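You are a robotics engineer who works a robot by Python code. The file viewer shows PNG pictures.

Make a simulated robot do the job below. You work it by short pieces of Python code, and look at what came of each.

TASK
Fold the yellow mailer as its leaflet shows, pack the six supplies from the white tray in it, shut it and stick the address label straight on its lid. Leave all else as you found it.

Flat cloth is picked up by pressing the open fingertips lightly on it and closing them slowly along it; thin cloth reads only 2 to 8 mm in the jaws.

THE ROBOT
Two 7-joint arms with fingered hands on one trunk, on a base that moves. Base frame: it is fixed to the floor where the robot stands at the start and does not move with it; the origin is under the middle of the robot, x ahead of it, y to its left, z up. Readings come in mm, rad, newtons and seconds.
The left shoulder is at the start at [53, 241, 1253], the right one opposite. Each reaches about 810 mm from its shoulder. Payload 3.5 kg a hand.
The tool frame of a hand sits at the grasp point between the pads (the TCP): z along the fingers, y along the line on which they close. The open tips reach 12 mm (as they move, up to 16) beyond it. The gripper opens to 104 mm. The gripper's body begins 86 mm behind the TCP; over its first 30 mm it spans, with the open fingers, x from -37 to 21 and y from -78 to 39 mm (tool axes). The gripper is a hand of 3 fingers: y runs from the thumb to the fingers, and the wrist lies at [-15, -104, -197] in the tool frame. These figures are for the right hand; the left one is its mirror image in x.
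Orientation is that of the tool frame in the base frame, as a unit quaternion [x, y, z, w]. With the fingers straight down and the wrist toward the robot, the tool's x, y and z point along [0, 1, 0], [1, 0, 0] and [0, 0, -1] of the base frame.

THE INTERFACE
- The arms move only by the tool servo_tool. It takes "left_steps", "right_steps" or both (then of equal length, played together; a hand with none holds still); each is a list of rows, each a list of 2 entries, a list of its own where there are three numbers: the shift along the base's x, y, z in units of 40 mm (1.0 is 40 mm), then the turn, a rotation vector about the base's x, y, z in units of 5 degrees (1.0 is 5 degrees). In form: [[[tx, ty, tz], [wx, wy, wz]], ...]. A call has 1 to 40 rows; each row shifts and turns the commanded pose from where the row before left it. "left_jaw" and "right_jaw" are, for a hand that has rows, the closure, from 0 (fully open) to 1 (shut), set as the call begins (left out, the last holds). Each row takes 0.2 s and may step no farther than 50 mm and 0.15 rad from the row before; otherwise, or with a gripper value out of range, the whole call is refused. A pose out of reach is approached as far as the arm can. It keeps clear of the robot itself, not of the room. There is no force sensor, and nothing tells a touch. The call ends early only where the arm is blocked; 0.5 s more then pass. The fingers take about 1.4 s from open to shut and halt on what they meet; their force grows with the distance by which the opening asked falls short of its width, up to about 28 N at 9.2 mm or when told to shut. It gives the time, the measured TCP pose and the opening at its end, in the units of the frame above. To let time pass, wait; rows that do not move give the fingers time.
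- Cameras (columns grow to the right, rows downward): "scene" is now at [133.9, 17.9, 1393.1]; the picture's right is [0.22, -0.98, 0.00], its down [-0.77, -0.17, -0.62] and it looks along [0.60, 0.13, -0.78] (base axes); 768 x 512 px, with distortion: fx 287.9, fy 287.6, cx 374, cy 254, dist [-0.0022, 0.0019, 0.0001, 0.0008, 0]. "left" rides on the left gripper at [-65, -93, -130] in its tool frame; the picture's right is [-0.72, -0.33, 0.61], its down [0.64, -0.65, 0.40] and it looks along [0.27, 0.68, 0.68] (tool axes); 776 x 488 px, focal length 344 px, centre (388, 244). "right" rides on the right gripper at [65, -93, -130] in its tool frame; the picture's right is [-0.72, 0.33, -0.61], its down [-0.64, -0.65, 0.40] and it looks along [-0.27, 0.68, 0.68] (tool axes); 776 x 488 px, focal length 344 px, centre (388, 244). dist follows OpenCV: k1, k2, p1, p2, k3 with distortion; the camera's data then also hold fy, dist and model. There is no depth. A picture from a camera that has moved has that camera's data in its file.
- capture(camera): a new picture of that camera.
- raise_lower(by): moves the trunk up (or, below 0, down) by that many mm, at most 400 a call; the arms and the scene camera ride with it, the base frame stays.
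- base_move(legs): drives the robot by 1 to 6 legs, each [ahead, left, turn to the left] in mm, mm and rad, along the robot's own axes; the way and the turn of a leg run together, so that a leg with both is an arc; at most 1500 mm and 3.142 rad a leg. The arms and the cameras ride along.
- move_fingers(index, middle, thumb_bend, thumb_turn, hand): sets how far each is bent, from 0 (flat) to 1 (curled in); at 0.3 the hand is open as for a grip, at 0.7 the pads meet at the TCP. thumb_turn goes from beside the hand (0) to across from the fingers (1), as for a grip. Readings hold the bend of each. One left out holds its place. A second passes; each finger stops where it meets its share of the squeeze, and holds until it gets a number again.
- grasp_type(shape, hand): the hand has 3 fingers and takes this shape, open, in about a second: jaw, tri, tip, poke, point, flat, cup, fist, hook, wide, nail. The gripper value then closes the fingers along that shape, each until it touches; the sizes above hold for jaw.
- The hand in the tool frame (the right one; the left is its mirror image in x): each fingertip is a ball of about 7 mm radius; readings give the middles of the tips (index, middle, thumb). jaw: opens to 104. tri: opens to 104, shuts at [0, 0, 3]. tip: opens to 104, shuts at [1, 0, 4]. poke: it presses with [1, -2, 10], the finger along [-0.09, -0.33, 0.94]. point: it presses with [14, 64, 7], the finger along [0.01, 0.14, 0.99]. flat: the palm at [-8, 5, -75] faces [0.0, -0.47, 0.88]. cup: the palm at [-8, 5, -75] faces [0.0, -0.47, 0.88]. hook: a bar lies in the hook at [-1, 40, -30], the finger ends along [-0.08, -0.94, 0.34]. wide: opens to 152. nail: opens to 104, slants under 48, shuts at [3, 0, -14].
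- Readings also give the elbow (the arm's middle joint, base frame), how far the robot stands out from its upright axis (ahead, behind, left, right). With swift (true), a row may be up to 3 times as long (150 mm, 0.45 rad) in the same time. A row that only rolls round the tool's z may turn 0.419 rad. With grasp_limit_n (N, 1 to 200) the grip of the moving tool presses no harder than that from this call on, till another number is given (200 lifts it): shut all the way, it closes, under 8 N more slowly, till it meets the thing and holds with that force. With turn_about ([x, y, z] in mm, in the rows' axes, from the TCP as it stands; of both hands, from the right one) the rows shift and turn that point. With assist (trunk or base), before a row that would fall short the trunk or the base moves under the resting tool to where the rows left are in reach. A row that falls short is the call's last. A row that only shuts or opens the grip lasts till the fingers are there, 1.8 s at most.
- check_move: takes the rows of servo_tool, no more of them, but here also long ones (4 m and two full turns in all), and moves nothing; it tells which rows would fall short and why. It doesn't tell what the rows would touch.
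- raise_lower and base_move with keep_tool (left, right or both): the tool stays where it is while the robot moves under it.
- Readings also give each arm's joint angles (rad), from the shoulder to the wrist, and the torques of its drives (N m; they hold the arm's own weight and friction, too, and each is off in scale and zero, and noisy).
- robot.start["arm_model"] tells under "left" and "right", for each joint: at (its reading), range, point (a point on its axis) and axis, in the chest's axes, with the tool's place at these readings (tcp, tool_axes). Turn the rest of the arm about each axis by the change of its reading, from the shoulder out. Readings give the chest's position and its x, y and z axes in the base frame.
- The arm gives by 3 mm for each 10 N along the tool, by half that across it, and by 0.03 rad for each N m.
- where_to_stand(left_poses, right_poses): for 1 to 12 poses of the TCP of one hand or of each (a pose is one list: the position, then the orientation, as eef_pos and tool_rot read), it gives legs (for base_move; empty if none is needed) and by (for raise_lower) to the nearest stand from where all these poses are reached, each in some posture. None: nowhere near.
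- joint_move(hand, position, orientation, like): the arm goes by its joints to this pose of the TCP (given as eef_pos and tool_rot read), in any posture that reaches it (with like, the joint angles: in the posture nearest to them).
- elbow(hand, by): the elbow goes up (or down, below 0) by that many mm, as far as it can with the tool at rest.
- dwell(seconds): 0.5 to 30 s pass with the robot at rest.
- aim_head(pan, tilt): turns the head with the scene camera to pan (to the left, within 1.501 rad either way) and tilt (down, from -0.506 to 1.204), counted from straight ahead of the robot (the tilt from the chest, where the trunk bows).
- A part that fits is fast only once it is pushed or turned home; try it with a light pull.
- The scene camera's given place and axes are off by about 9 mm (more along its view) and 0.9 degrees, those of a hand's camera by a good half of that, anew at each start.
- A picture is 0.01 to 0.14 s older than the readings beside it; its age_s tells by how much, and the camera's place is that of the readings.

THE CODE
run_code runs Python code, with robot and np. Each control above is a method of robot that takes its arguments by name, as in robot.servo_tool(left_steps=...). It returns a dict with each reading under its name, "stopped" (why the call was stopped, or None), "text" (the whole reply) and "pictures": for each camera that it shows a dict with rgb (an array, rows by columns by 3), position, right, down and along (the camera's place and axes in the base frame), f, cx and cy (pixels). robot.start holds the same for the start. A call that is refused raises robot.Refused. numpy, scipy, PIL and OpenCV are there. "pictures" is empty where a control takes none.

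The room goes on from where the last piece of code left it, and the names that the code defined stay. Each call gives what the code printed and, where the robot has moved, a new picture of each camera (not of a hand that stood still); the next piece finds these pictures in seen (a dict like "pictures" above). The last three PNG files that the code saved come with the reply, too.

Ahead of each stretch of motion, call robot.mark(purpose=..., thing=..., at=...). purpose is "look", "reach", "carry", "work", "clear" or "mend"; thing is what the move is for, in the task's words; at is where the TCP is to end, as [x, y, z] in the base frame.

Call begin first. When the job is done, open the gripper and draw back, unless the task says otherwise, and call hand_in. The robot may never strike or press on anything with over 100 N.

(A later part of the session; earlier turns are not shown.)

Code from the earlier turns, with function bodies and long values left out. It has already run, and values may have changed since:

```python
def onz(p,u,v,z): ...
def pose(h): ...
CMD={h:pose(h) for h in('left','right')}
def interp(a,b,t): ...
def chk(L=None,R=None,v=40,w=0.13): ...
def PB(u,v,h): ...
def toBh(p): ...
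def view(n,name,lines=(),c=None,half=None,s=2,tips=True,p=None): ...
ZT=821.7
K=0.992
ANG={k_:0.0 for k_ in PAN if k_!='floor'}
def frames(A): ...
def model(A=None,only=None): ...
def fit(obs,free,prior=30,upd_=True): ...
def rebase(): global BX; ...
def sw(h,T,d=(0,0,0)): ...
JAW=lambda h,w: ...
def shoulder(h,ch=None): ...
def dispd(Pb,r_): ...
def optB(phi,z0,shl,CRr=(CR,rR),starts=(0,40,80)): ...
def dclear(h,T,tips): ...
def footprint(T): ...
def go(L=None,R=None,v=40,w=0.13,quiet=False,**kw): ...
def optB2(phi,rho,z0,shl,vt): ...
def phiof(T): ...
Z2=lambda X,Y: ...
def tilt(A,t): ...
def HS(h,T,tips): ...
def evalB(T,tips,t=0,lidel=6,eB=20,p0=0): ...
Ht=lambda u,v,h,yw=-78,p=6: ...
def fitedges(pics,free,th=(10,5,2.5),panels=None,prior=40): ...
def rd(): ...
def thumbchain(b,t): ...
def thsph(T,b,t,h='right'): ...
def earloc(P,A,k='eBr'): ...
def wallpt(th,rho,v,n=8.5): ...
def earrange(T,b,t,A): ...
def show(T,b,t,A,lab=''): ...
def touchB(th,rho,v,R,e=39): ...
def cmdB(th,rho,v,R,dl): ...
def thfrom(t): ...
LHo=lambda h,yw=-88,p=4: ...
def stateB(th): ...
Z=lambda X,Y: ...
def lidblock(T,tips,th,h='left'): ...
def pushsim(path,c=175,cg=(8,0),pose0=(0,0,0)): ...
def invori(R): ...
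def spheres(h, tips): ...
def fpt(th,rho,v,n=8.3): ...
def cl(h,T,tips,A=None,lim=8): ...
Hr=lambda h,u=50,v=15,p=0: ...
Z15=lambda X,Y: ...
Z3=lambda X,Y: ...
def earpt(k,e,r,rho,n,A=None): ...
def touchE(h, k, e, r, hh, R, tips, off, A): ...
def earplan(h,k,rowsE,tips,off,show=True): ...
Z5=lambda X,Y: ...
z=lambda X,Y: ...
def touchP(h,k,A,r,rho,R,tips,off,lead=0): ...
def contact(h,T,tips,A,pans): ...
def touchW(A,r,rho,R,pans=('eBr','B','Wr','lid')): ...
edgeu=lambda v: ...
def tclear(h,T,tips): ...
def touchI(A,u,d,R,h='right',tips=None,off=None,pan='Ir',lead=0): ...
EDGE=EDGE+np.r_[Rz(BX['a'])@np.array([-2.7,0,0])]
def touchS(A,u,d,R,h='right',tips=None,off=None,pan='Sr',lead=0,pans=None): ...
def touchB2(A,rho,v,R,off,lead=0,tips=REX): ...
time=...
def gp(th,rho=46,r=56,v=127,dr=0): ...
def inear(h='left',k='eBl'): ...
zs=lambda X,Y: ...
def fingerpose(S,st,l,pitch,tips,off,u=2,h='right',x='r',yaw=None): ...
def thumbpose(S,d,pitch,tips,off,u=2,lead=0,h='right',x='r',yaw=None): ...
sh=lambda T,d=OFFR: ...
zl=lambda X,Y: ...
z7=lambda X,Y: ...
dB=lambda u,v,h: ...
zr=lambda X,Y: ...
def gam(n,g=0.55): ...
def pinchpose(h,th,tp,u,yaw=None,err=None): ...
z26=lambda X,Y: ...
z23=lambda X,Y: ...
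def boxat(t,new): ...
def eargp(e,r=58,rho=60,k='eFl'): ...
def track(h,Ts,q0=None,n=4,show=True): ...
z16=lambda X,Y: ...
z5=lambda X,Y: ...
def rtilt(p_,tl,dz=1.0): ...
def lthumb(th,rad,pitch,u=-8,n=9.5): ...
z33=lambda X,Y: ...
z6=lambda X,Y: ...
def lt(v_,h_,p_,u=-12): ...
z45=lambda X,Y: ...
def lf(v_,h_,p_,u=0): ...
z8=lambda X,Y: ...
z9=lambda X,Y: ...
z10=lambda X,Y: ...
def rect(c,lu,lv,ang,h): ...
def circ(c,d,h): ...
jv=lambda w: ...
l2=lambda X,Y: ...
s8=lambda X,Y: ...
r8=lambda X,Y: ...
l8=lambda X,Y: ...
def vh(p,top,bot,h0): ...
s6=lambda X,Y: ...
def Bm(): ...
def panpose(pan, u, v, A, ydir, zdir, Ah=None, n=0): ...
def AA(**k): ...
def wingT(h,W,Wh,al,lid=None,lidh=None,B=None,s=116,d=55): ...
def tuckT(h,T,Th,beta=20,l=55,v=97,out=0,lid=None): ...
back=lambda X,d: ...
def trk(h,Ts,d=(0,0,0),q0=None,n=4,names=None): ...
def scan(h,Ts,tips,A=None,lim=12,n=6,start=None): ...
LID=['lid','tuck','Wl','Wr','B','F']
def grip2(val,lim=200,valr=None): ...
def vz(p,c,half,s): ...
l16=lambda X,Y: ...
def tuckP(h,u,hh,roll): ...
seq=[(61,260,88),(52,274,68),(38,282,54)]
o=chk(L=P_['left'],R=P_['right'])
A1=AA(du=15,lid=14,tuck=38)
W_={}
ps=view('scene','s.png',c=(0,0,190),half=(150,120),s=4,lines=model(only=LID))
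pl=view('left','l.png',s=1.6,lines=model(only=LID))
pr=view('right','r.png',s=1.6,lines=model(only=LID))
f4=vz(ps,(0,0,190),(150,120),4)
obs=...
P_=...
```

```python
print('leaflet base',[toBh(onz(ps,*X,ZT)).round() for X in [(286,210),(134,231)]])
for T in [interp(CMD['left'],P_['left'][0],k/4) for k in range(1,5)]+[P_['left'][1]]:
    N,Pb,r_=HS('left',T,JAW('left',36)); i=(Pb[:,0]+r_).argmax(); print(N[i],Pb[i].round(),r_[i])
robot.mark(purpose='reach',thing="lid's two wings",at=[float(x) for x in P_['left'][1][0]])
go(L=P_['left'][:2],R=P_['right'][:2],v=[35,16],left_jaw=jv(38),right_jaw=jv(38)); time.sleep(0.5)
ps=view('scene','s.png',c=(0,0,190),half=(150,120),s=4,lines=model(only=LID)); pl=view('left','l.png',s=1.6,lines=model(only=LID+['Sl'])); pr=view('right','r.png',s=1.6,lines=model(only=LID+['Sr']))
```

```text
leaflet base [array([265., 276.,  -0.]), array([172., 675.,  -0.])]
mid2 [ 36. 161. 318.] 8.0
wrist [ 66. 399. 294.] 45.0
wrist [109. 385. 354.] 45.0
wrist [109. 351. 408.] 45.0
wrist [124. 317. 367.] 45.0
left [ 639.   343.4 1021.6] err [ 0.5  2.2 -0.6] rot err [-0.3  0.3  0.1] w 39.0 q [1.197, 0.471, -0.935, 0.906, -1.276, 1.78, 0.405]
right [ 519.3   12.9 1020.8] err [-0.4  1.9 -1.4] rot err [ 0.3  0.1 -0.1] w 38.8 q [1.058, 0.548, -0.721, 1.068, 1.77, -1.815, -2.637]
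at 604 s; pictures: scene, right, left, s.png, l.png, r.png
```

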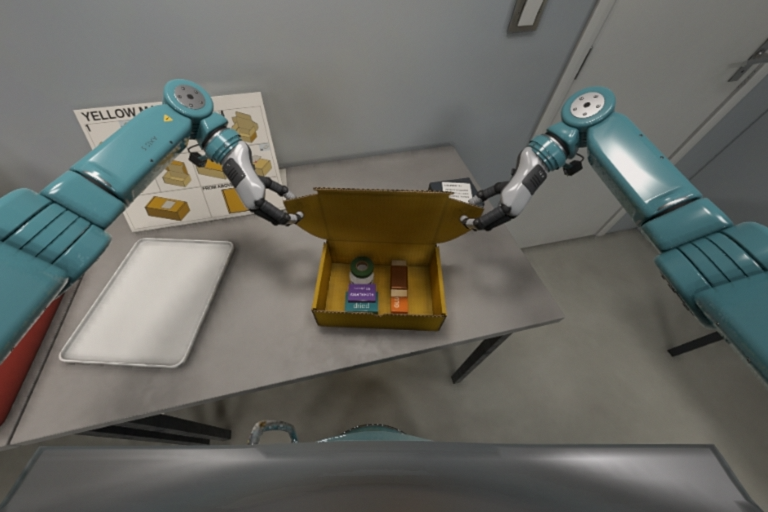

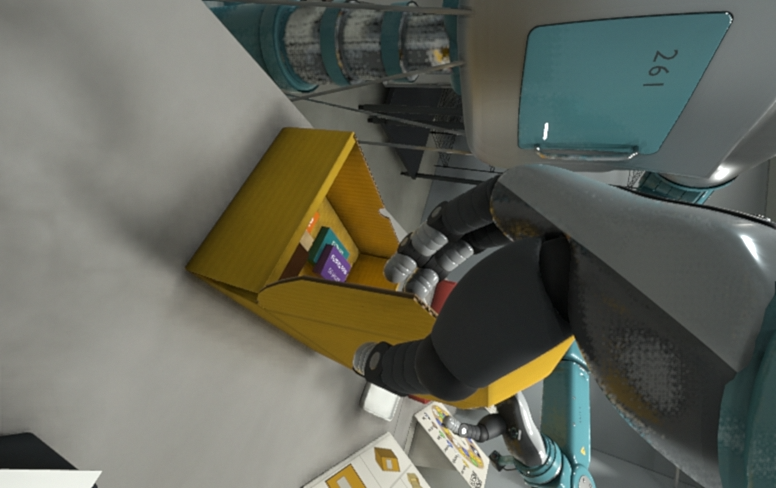

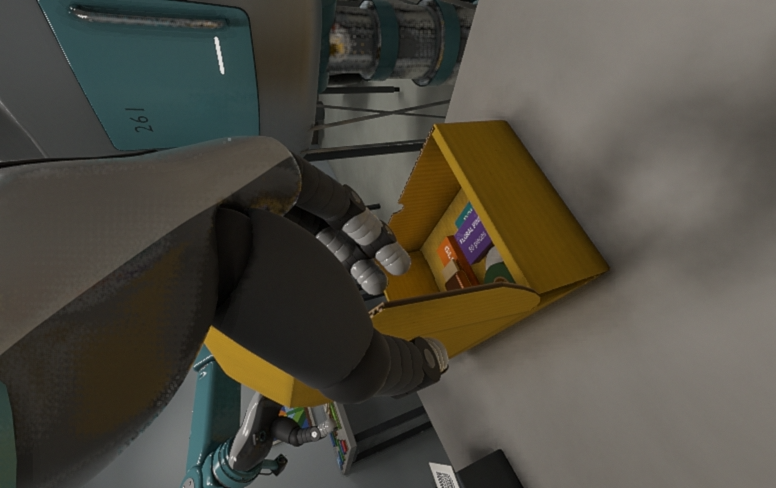

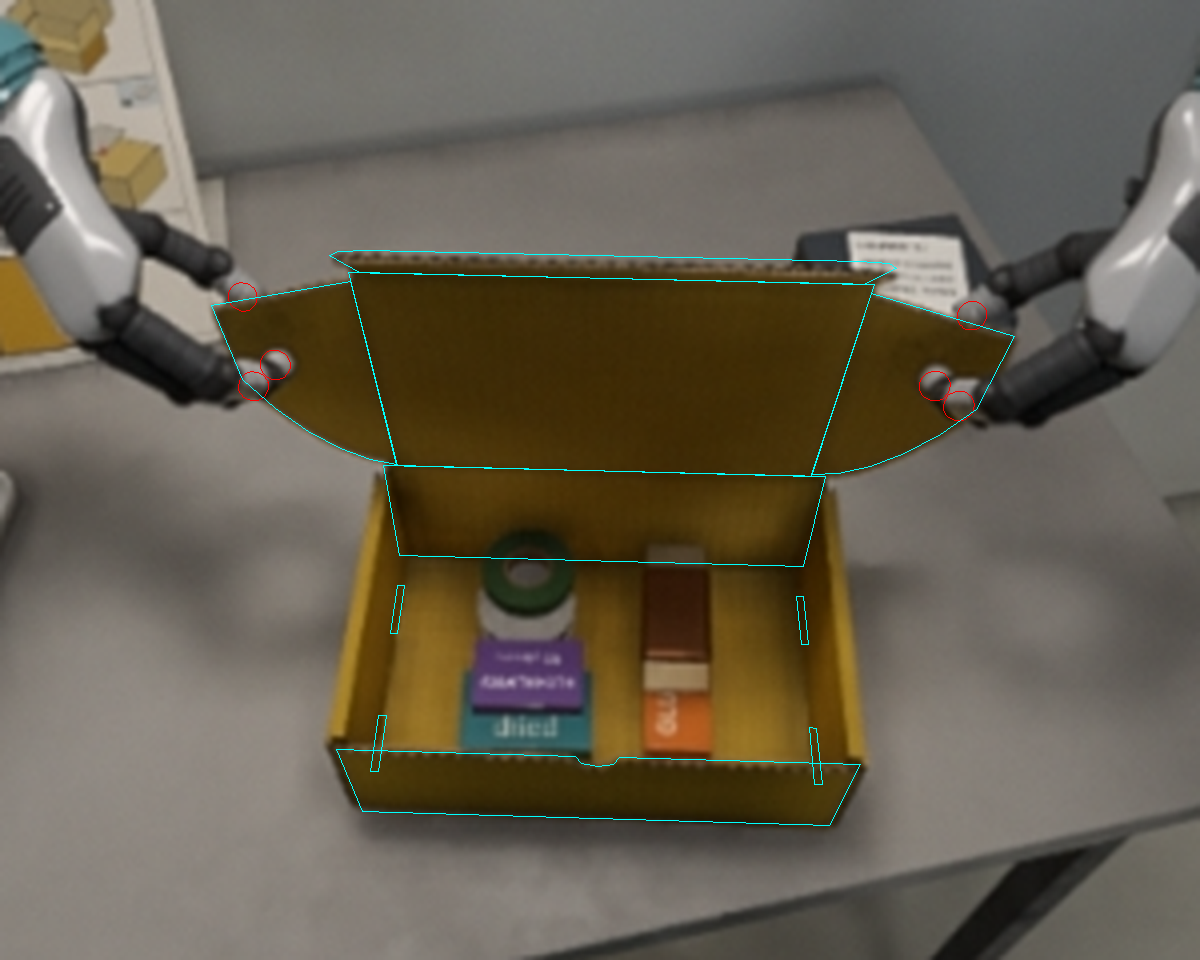

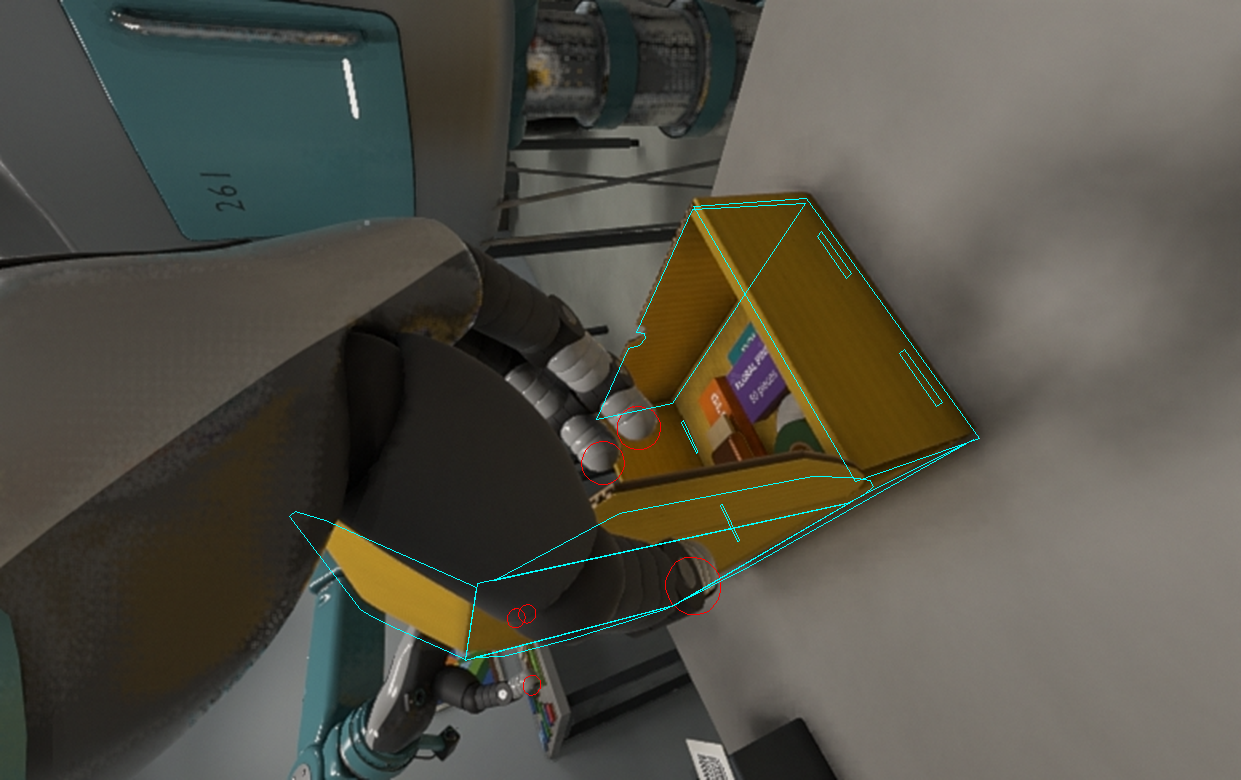

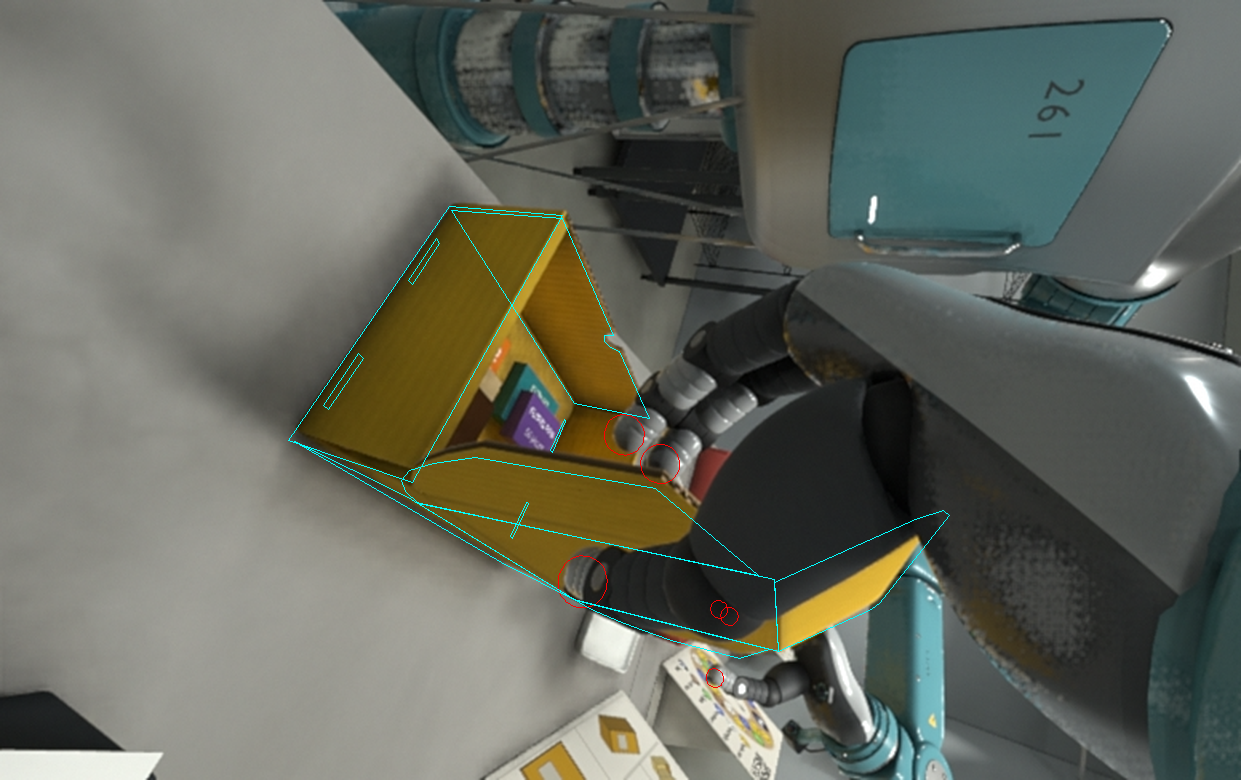

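```python
view('left','l.png',c=(545,290),half=(75,45),s=9,p=pl,tips=False); gam('l.png',0.7)
view('right','r.png',c=(255,290),half=(75,45),s=9,p=pr,tips=False); gam('r.png',0.7)
```

```text
at 604 s; pictures: l.png, r.png
```

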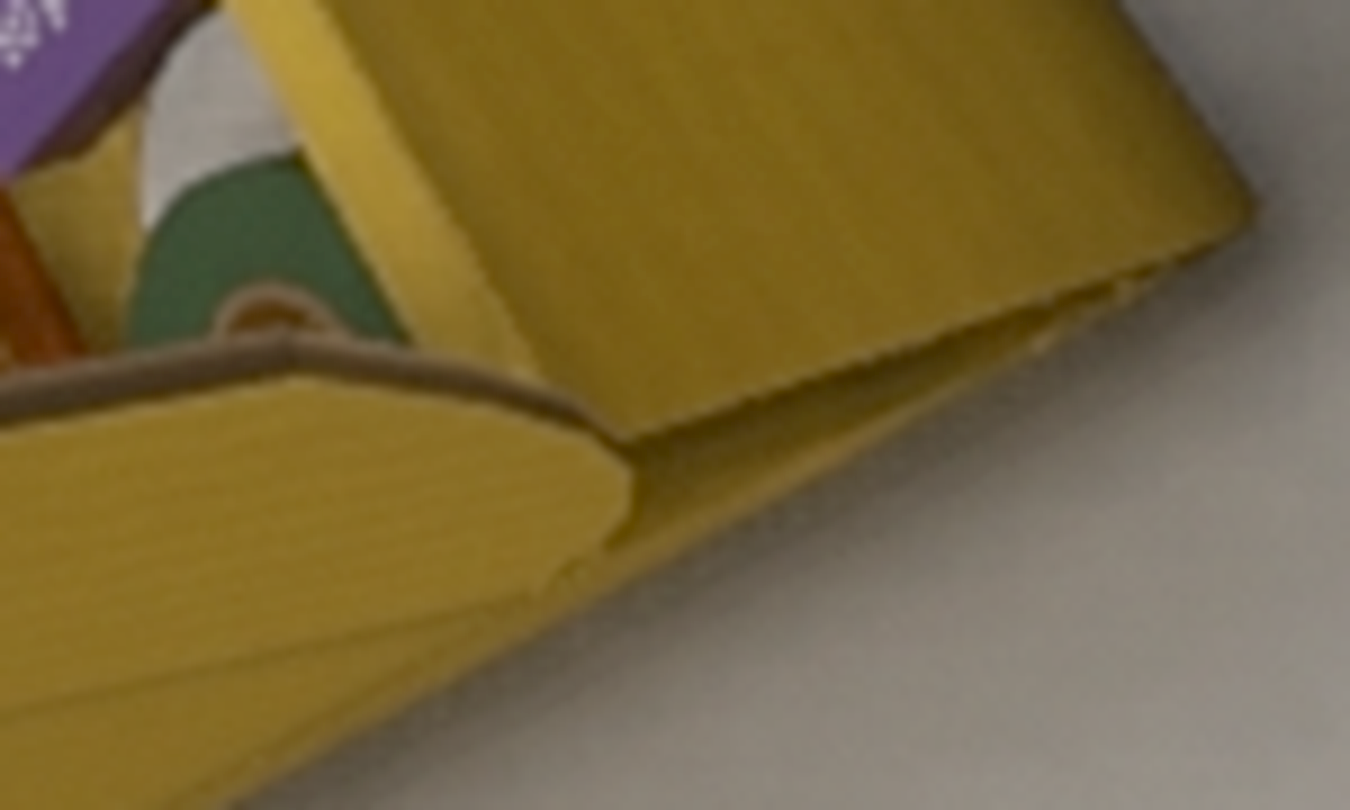

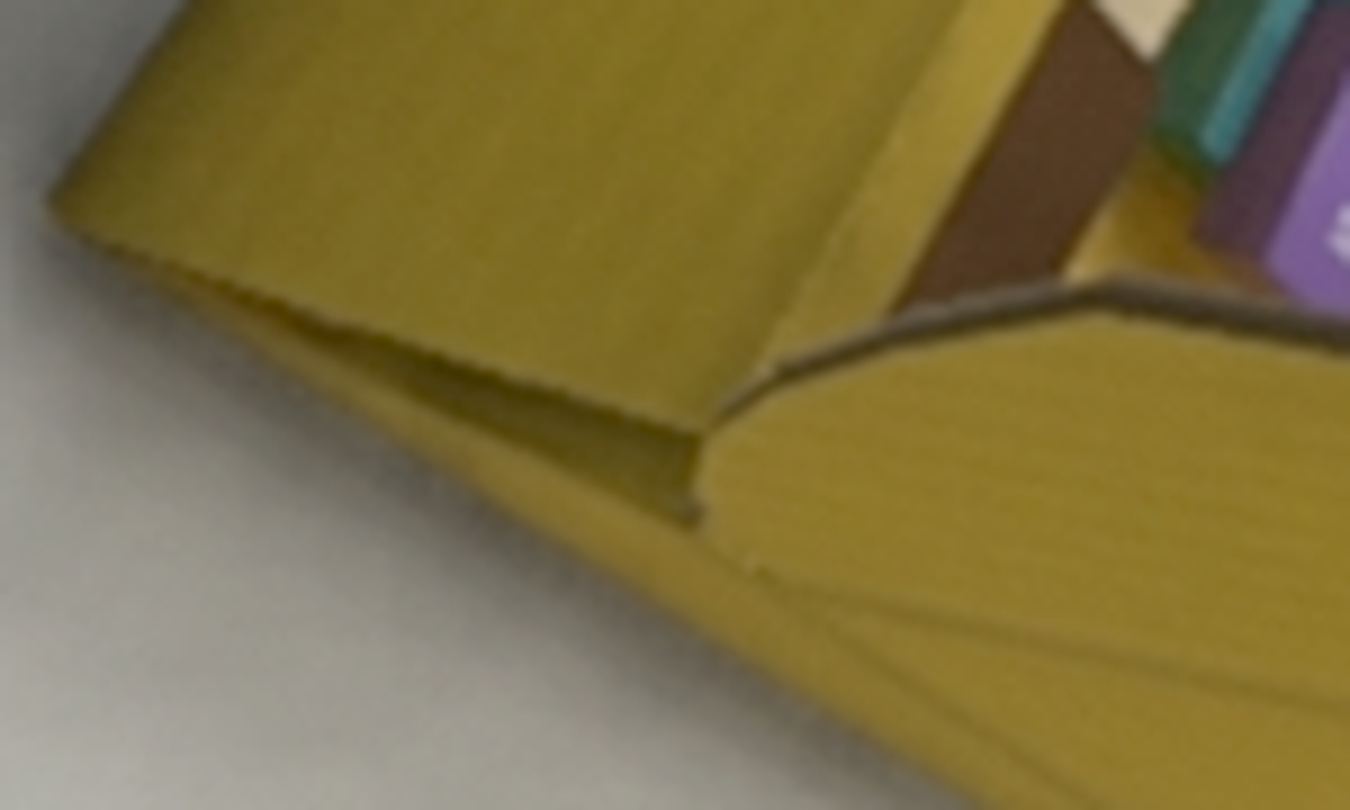

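```python
grip2(1.0)
robot.mark(purpose='work',thing="lid's two wings",at=[float(x) for x in wingT('left',98,96,50,lid=4)[0]])
seq=[(12,24,9),(28,36,6),(42,46,4),(55,56,4)]
P_={h:[wingT(h,W,Wh,50,lid=lid) for W,Wh,lid in seq] for h in('left','right')}
o=chk(L=P_['left'],R=P_['right']); assert 'every row' in o['text']
go(L=P_['left'],R=P_['right'],v=5,w=0.06); time.sleep(0.8)
A1=AA(Wl=55,Wr=55,lid=4)
ps=view('scene','s.png',c=(0,0,190),half=(150,120),s=4,lines=model(A1,only=LID)); pl=view('left','l.png',s=1.6,lines=model(A1,only=LID+['Sl'])); pr=view('right','r.png',s=1.6,lines=model(A1,only=LID+['Sr']))
```

```text
2.2 [0.72, 0.71, 0.66, 1.0] 0.9 [0.71, 0.7, 0.69, 1.0] None
every row is in reach
left fingertips at the last pose, as now bent (base frame): [[598.0, 332.0, 1018.0], [603.0, 322.0, 1025.0], [610.0, 335.0, 1022.0]]
right fingertips at the last pose, as now bent (base frame): [[495.0, 48.0, 1017.0], [508.0, 55.0, 1028.0], [503.0, 38.0, 1021.0]]
left [ 601.1  329.6 1023.4] err [-0.   0.5 -0.3] rot err [0.  0.1 0.4] w 0.3 q [0.909, 0.771, -0.855, 1.658, -1.361, 1.154, 1.279]
right [ 500.2   44.2 1023.8] err [1.6 0.  0.1] rot err [-0.   0.4 -0.1] w 0.0 q [0.728, 0.778, -0.604, 1.73, 1.684, -1.25, -1.815]
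at 609 s; pictures: scene, right, left, s.png, l.png, r.png
```

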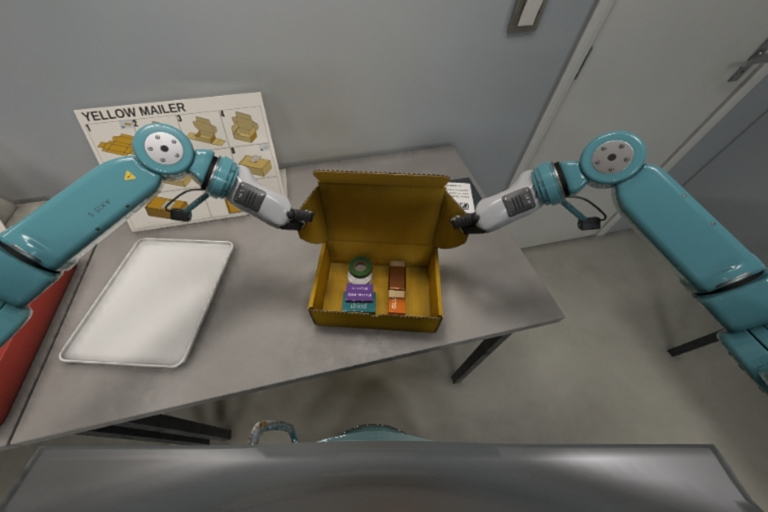

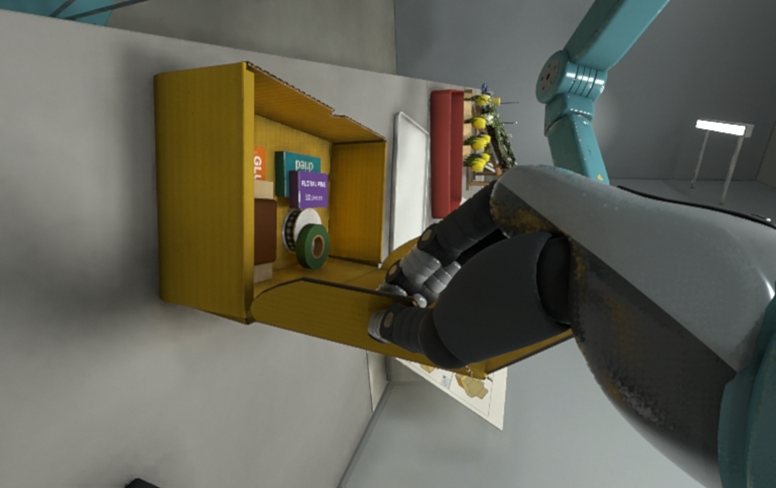

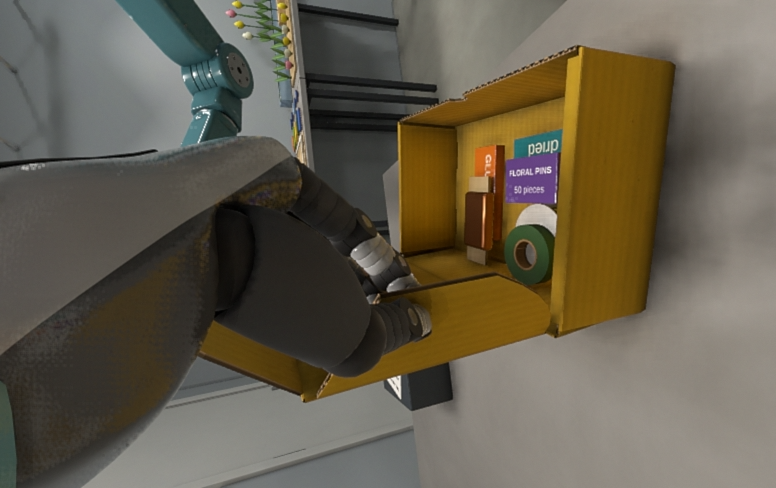

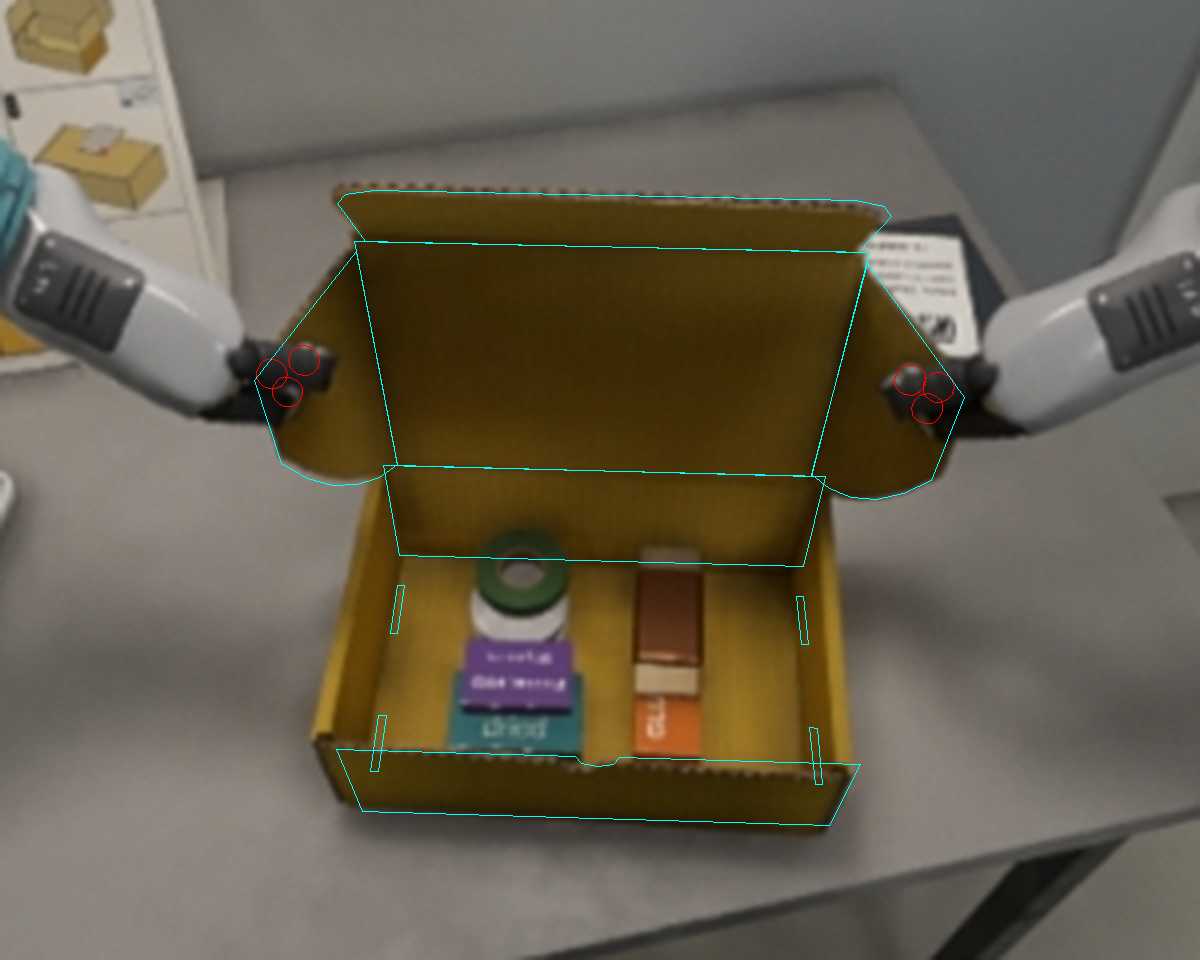

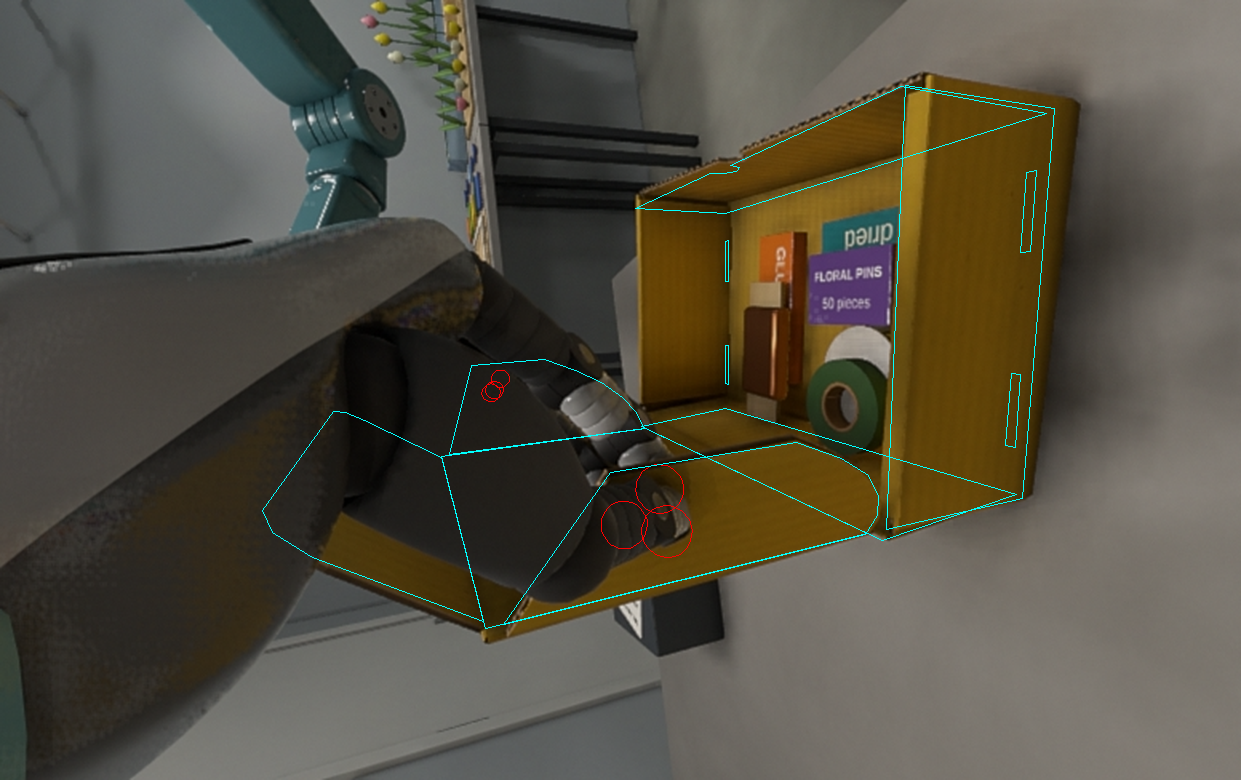

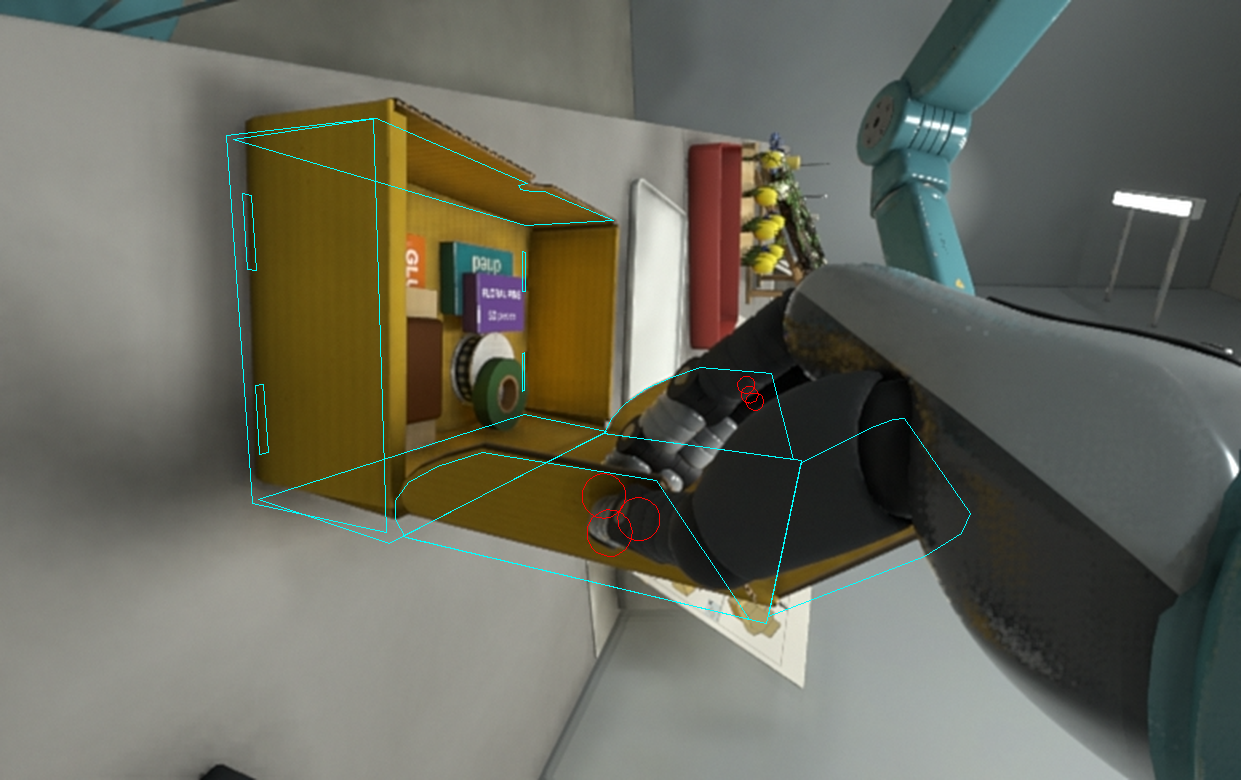

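```python
f4=vz(ps,(0,0,190),(150,120),4)
obs=[(pl,l16(1080,102),('Sl',-86,131,-0.85)),(pl,l16(1033,495),('Sl',86,131,-0.85)),(pl,l16(930,74),('Sl',-86,215,-0.85)),(pl,l16(486,642),('lid',332,120)),(pl,l16(793,441),('Wl',240,193.5)),(pl,l16(638,196),('F',-168,-128)),
(pr,l16(394,99),('Sr',-86,-215,-0.85)),(pr,l16(247,121),('Sr',-86,-131,-0.85)),(pr,l16(258,478),('Sr',86,-131,-0.85)),(pr,l16(484,447),('Wr',240,-193.5)),(pr,l16(779,603),('lid',332,-120)),(pr,l16(404,516),('lid',168,-120)),(pr,l16(617,221),('F',-168,128)),
(ps,f4(317,739),('F',-168,128)),(ps,f4(848,776),('F',-168,-128))]
ANG.update(Wl=58,Wr=52,lid=4)
fit(obs,['du','dv','yaw','B','lid','Wl','Wr'],prior=100)
F_=frames(ANG)
for h in('left','right'):
    k='W'+h[0]; p_,R_=pose(h); q_=(np.linalg.inv(F_[k])@np.r_[toBh(p_+R_@[0,0,3]),1])[:3]; print(h,q_.round(1),(q_[0]/K-168).round(1),(abs(q_[1])/K-120).round(1))
view('left','l.png',c=(545,300),half=(75,45),s=9,p=pl,tips=False); gam('l.png',0.7)
view('right','r.png',c=(255,300),half=(75,45),s=9,p=pr,tips=False); gam('r.png',0.7)
```

```text
{'du': -4.8, 'dv': 6.5, 'yaw': -2.0, 'B': 84.9, 'lid': 2.9, 'Wl': 59.7, 'Wr': 47.4} res [1.9 3.8 0.3 1.  0.4 1.5 3.1 1.3 3.5 2.2 6.6 2.2 0.9 2.7 1.6]
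left [280.4 173.8   1.7] 114.7 55.3
right [ 281.3 -169.1   -1. ] 115.5 50.5
at 609 s; pictures: l.png, r.png
```

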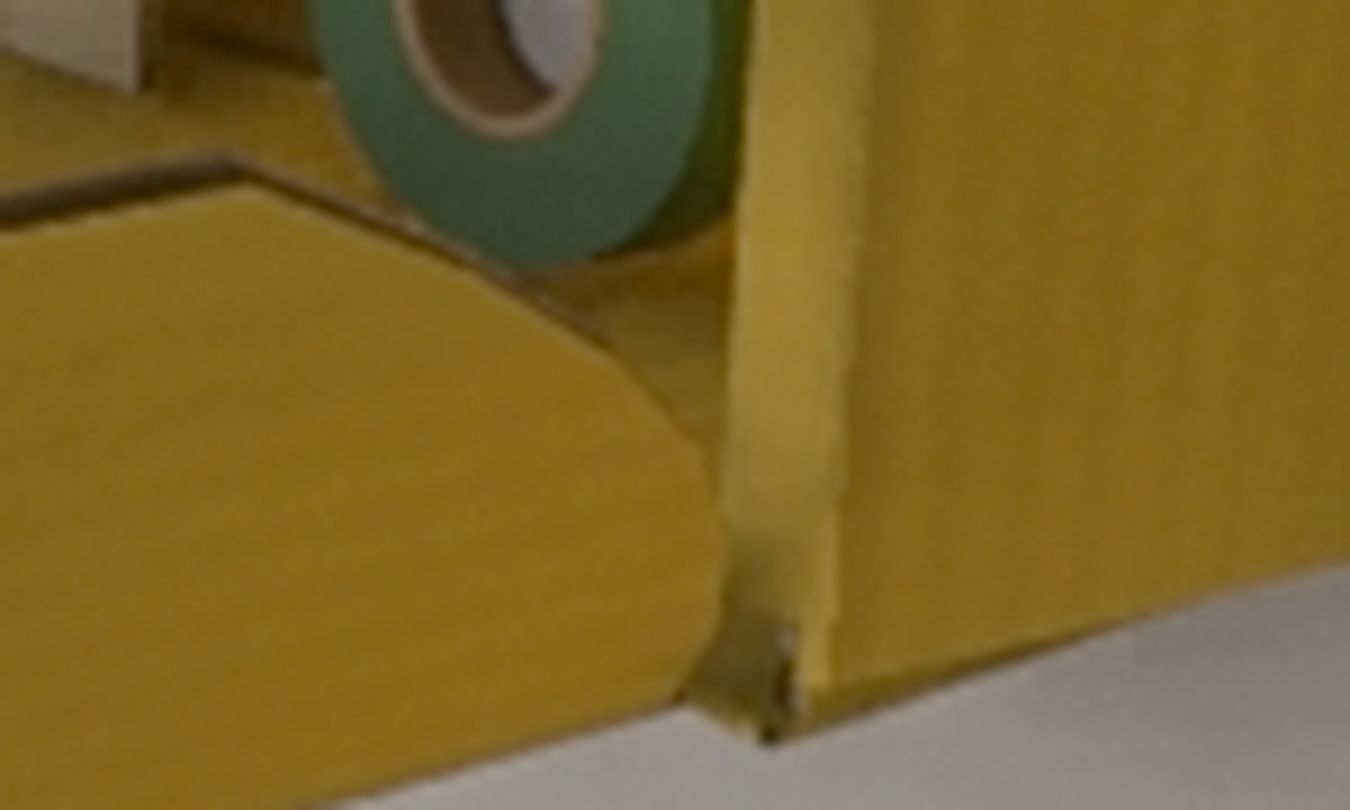

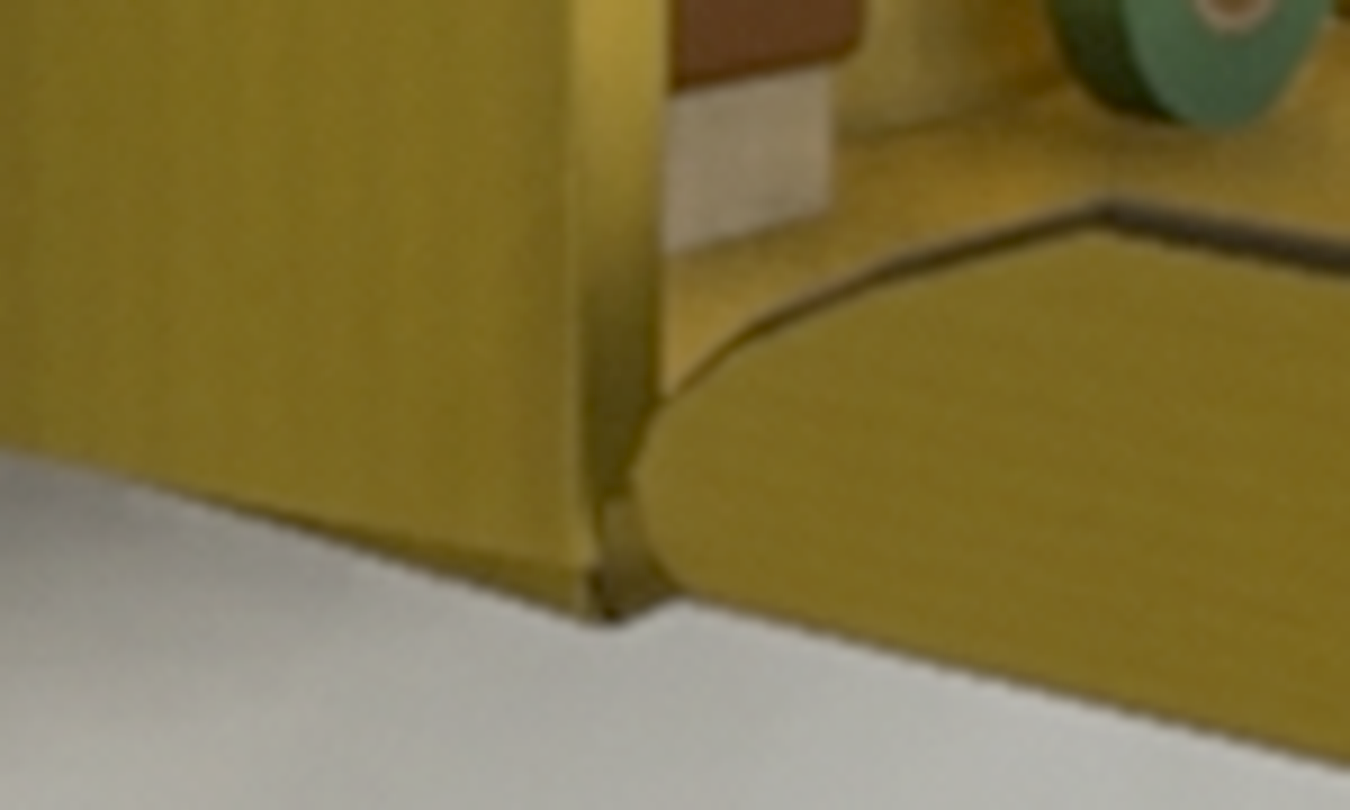

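```python
DD={'left':55,'right':53}
seq=[(70,70,3.5),(85,85,3.5),(98,97,3.5)]
P_={h:[wingT(h,W,Wh,50,lid=lid,s=115,d=DD[h]) for W,Wh,lid in seq] for h in('left','right')}
o=chk(L=P_['left'],R=P_['right']); assert 'every row' in o['text']
go(L=P_['left'],R=P_['right'],v=6,w=0.08); time.sleep(0.8)
A1=AA(Wl=98,Wr=98,lid=3.5)
ps=view('scene','s.png',c=(0,0,190),half=(150,120),s=4,lines=model(A1,only=LID)); pl=view('left','l.png',s=1.6,lines=model(A1,only=LID+['Sl'])); pr=view('right','r.png',s=1.6,lines=model(A1,only=LID+['Sr']))
```

```text
every row is in reach
left fingertips at the last pose, as now bent (base frame): [[577.0, 299.0, 1019.0], [591.0, 296.0, 1028.0], [583.0, 310.0, 1021.0]]
right fingertips at the last pose, as now bent (base frame): [[500.0, 97.0, 1017.0], [511.0, 93.0, 1026.0], [498.0, 86.0, 1021.0]]
left [ 580.5  301.8 1023.3] err [-0.2  2.6 -0.2] rot err [-0.1  0.   0.1] w 1.0 q [0.806, 0.742, -0.923, 2.089, -2.313, 0.986, 2.505]
right [ 499.6   92.2 1023. ] err [-0.2  0.5 -0.4] rot err [-0.  -0.1 -0.2] w 0.0 q [0.578, 0.654, -0.688, 2.199, 0.648, -1.173, -0.597]
at 612 s; pictures: scene, right, left, s.png, l.png, r.png
```

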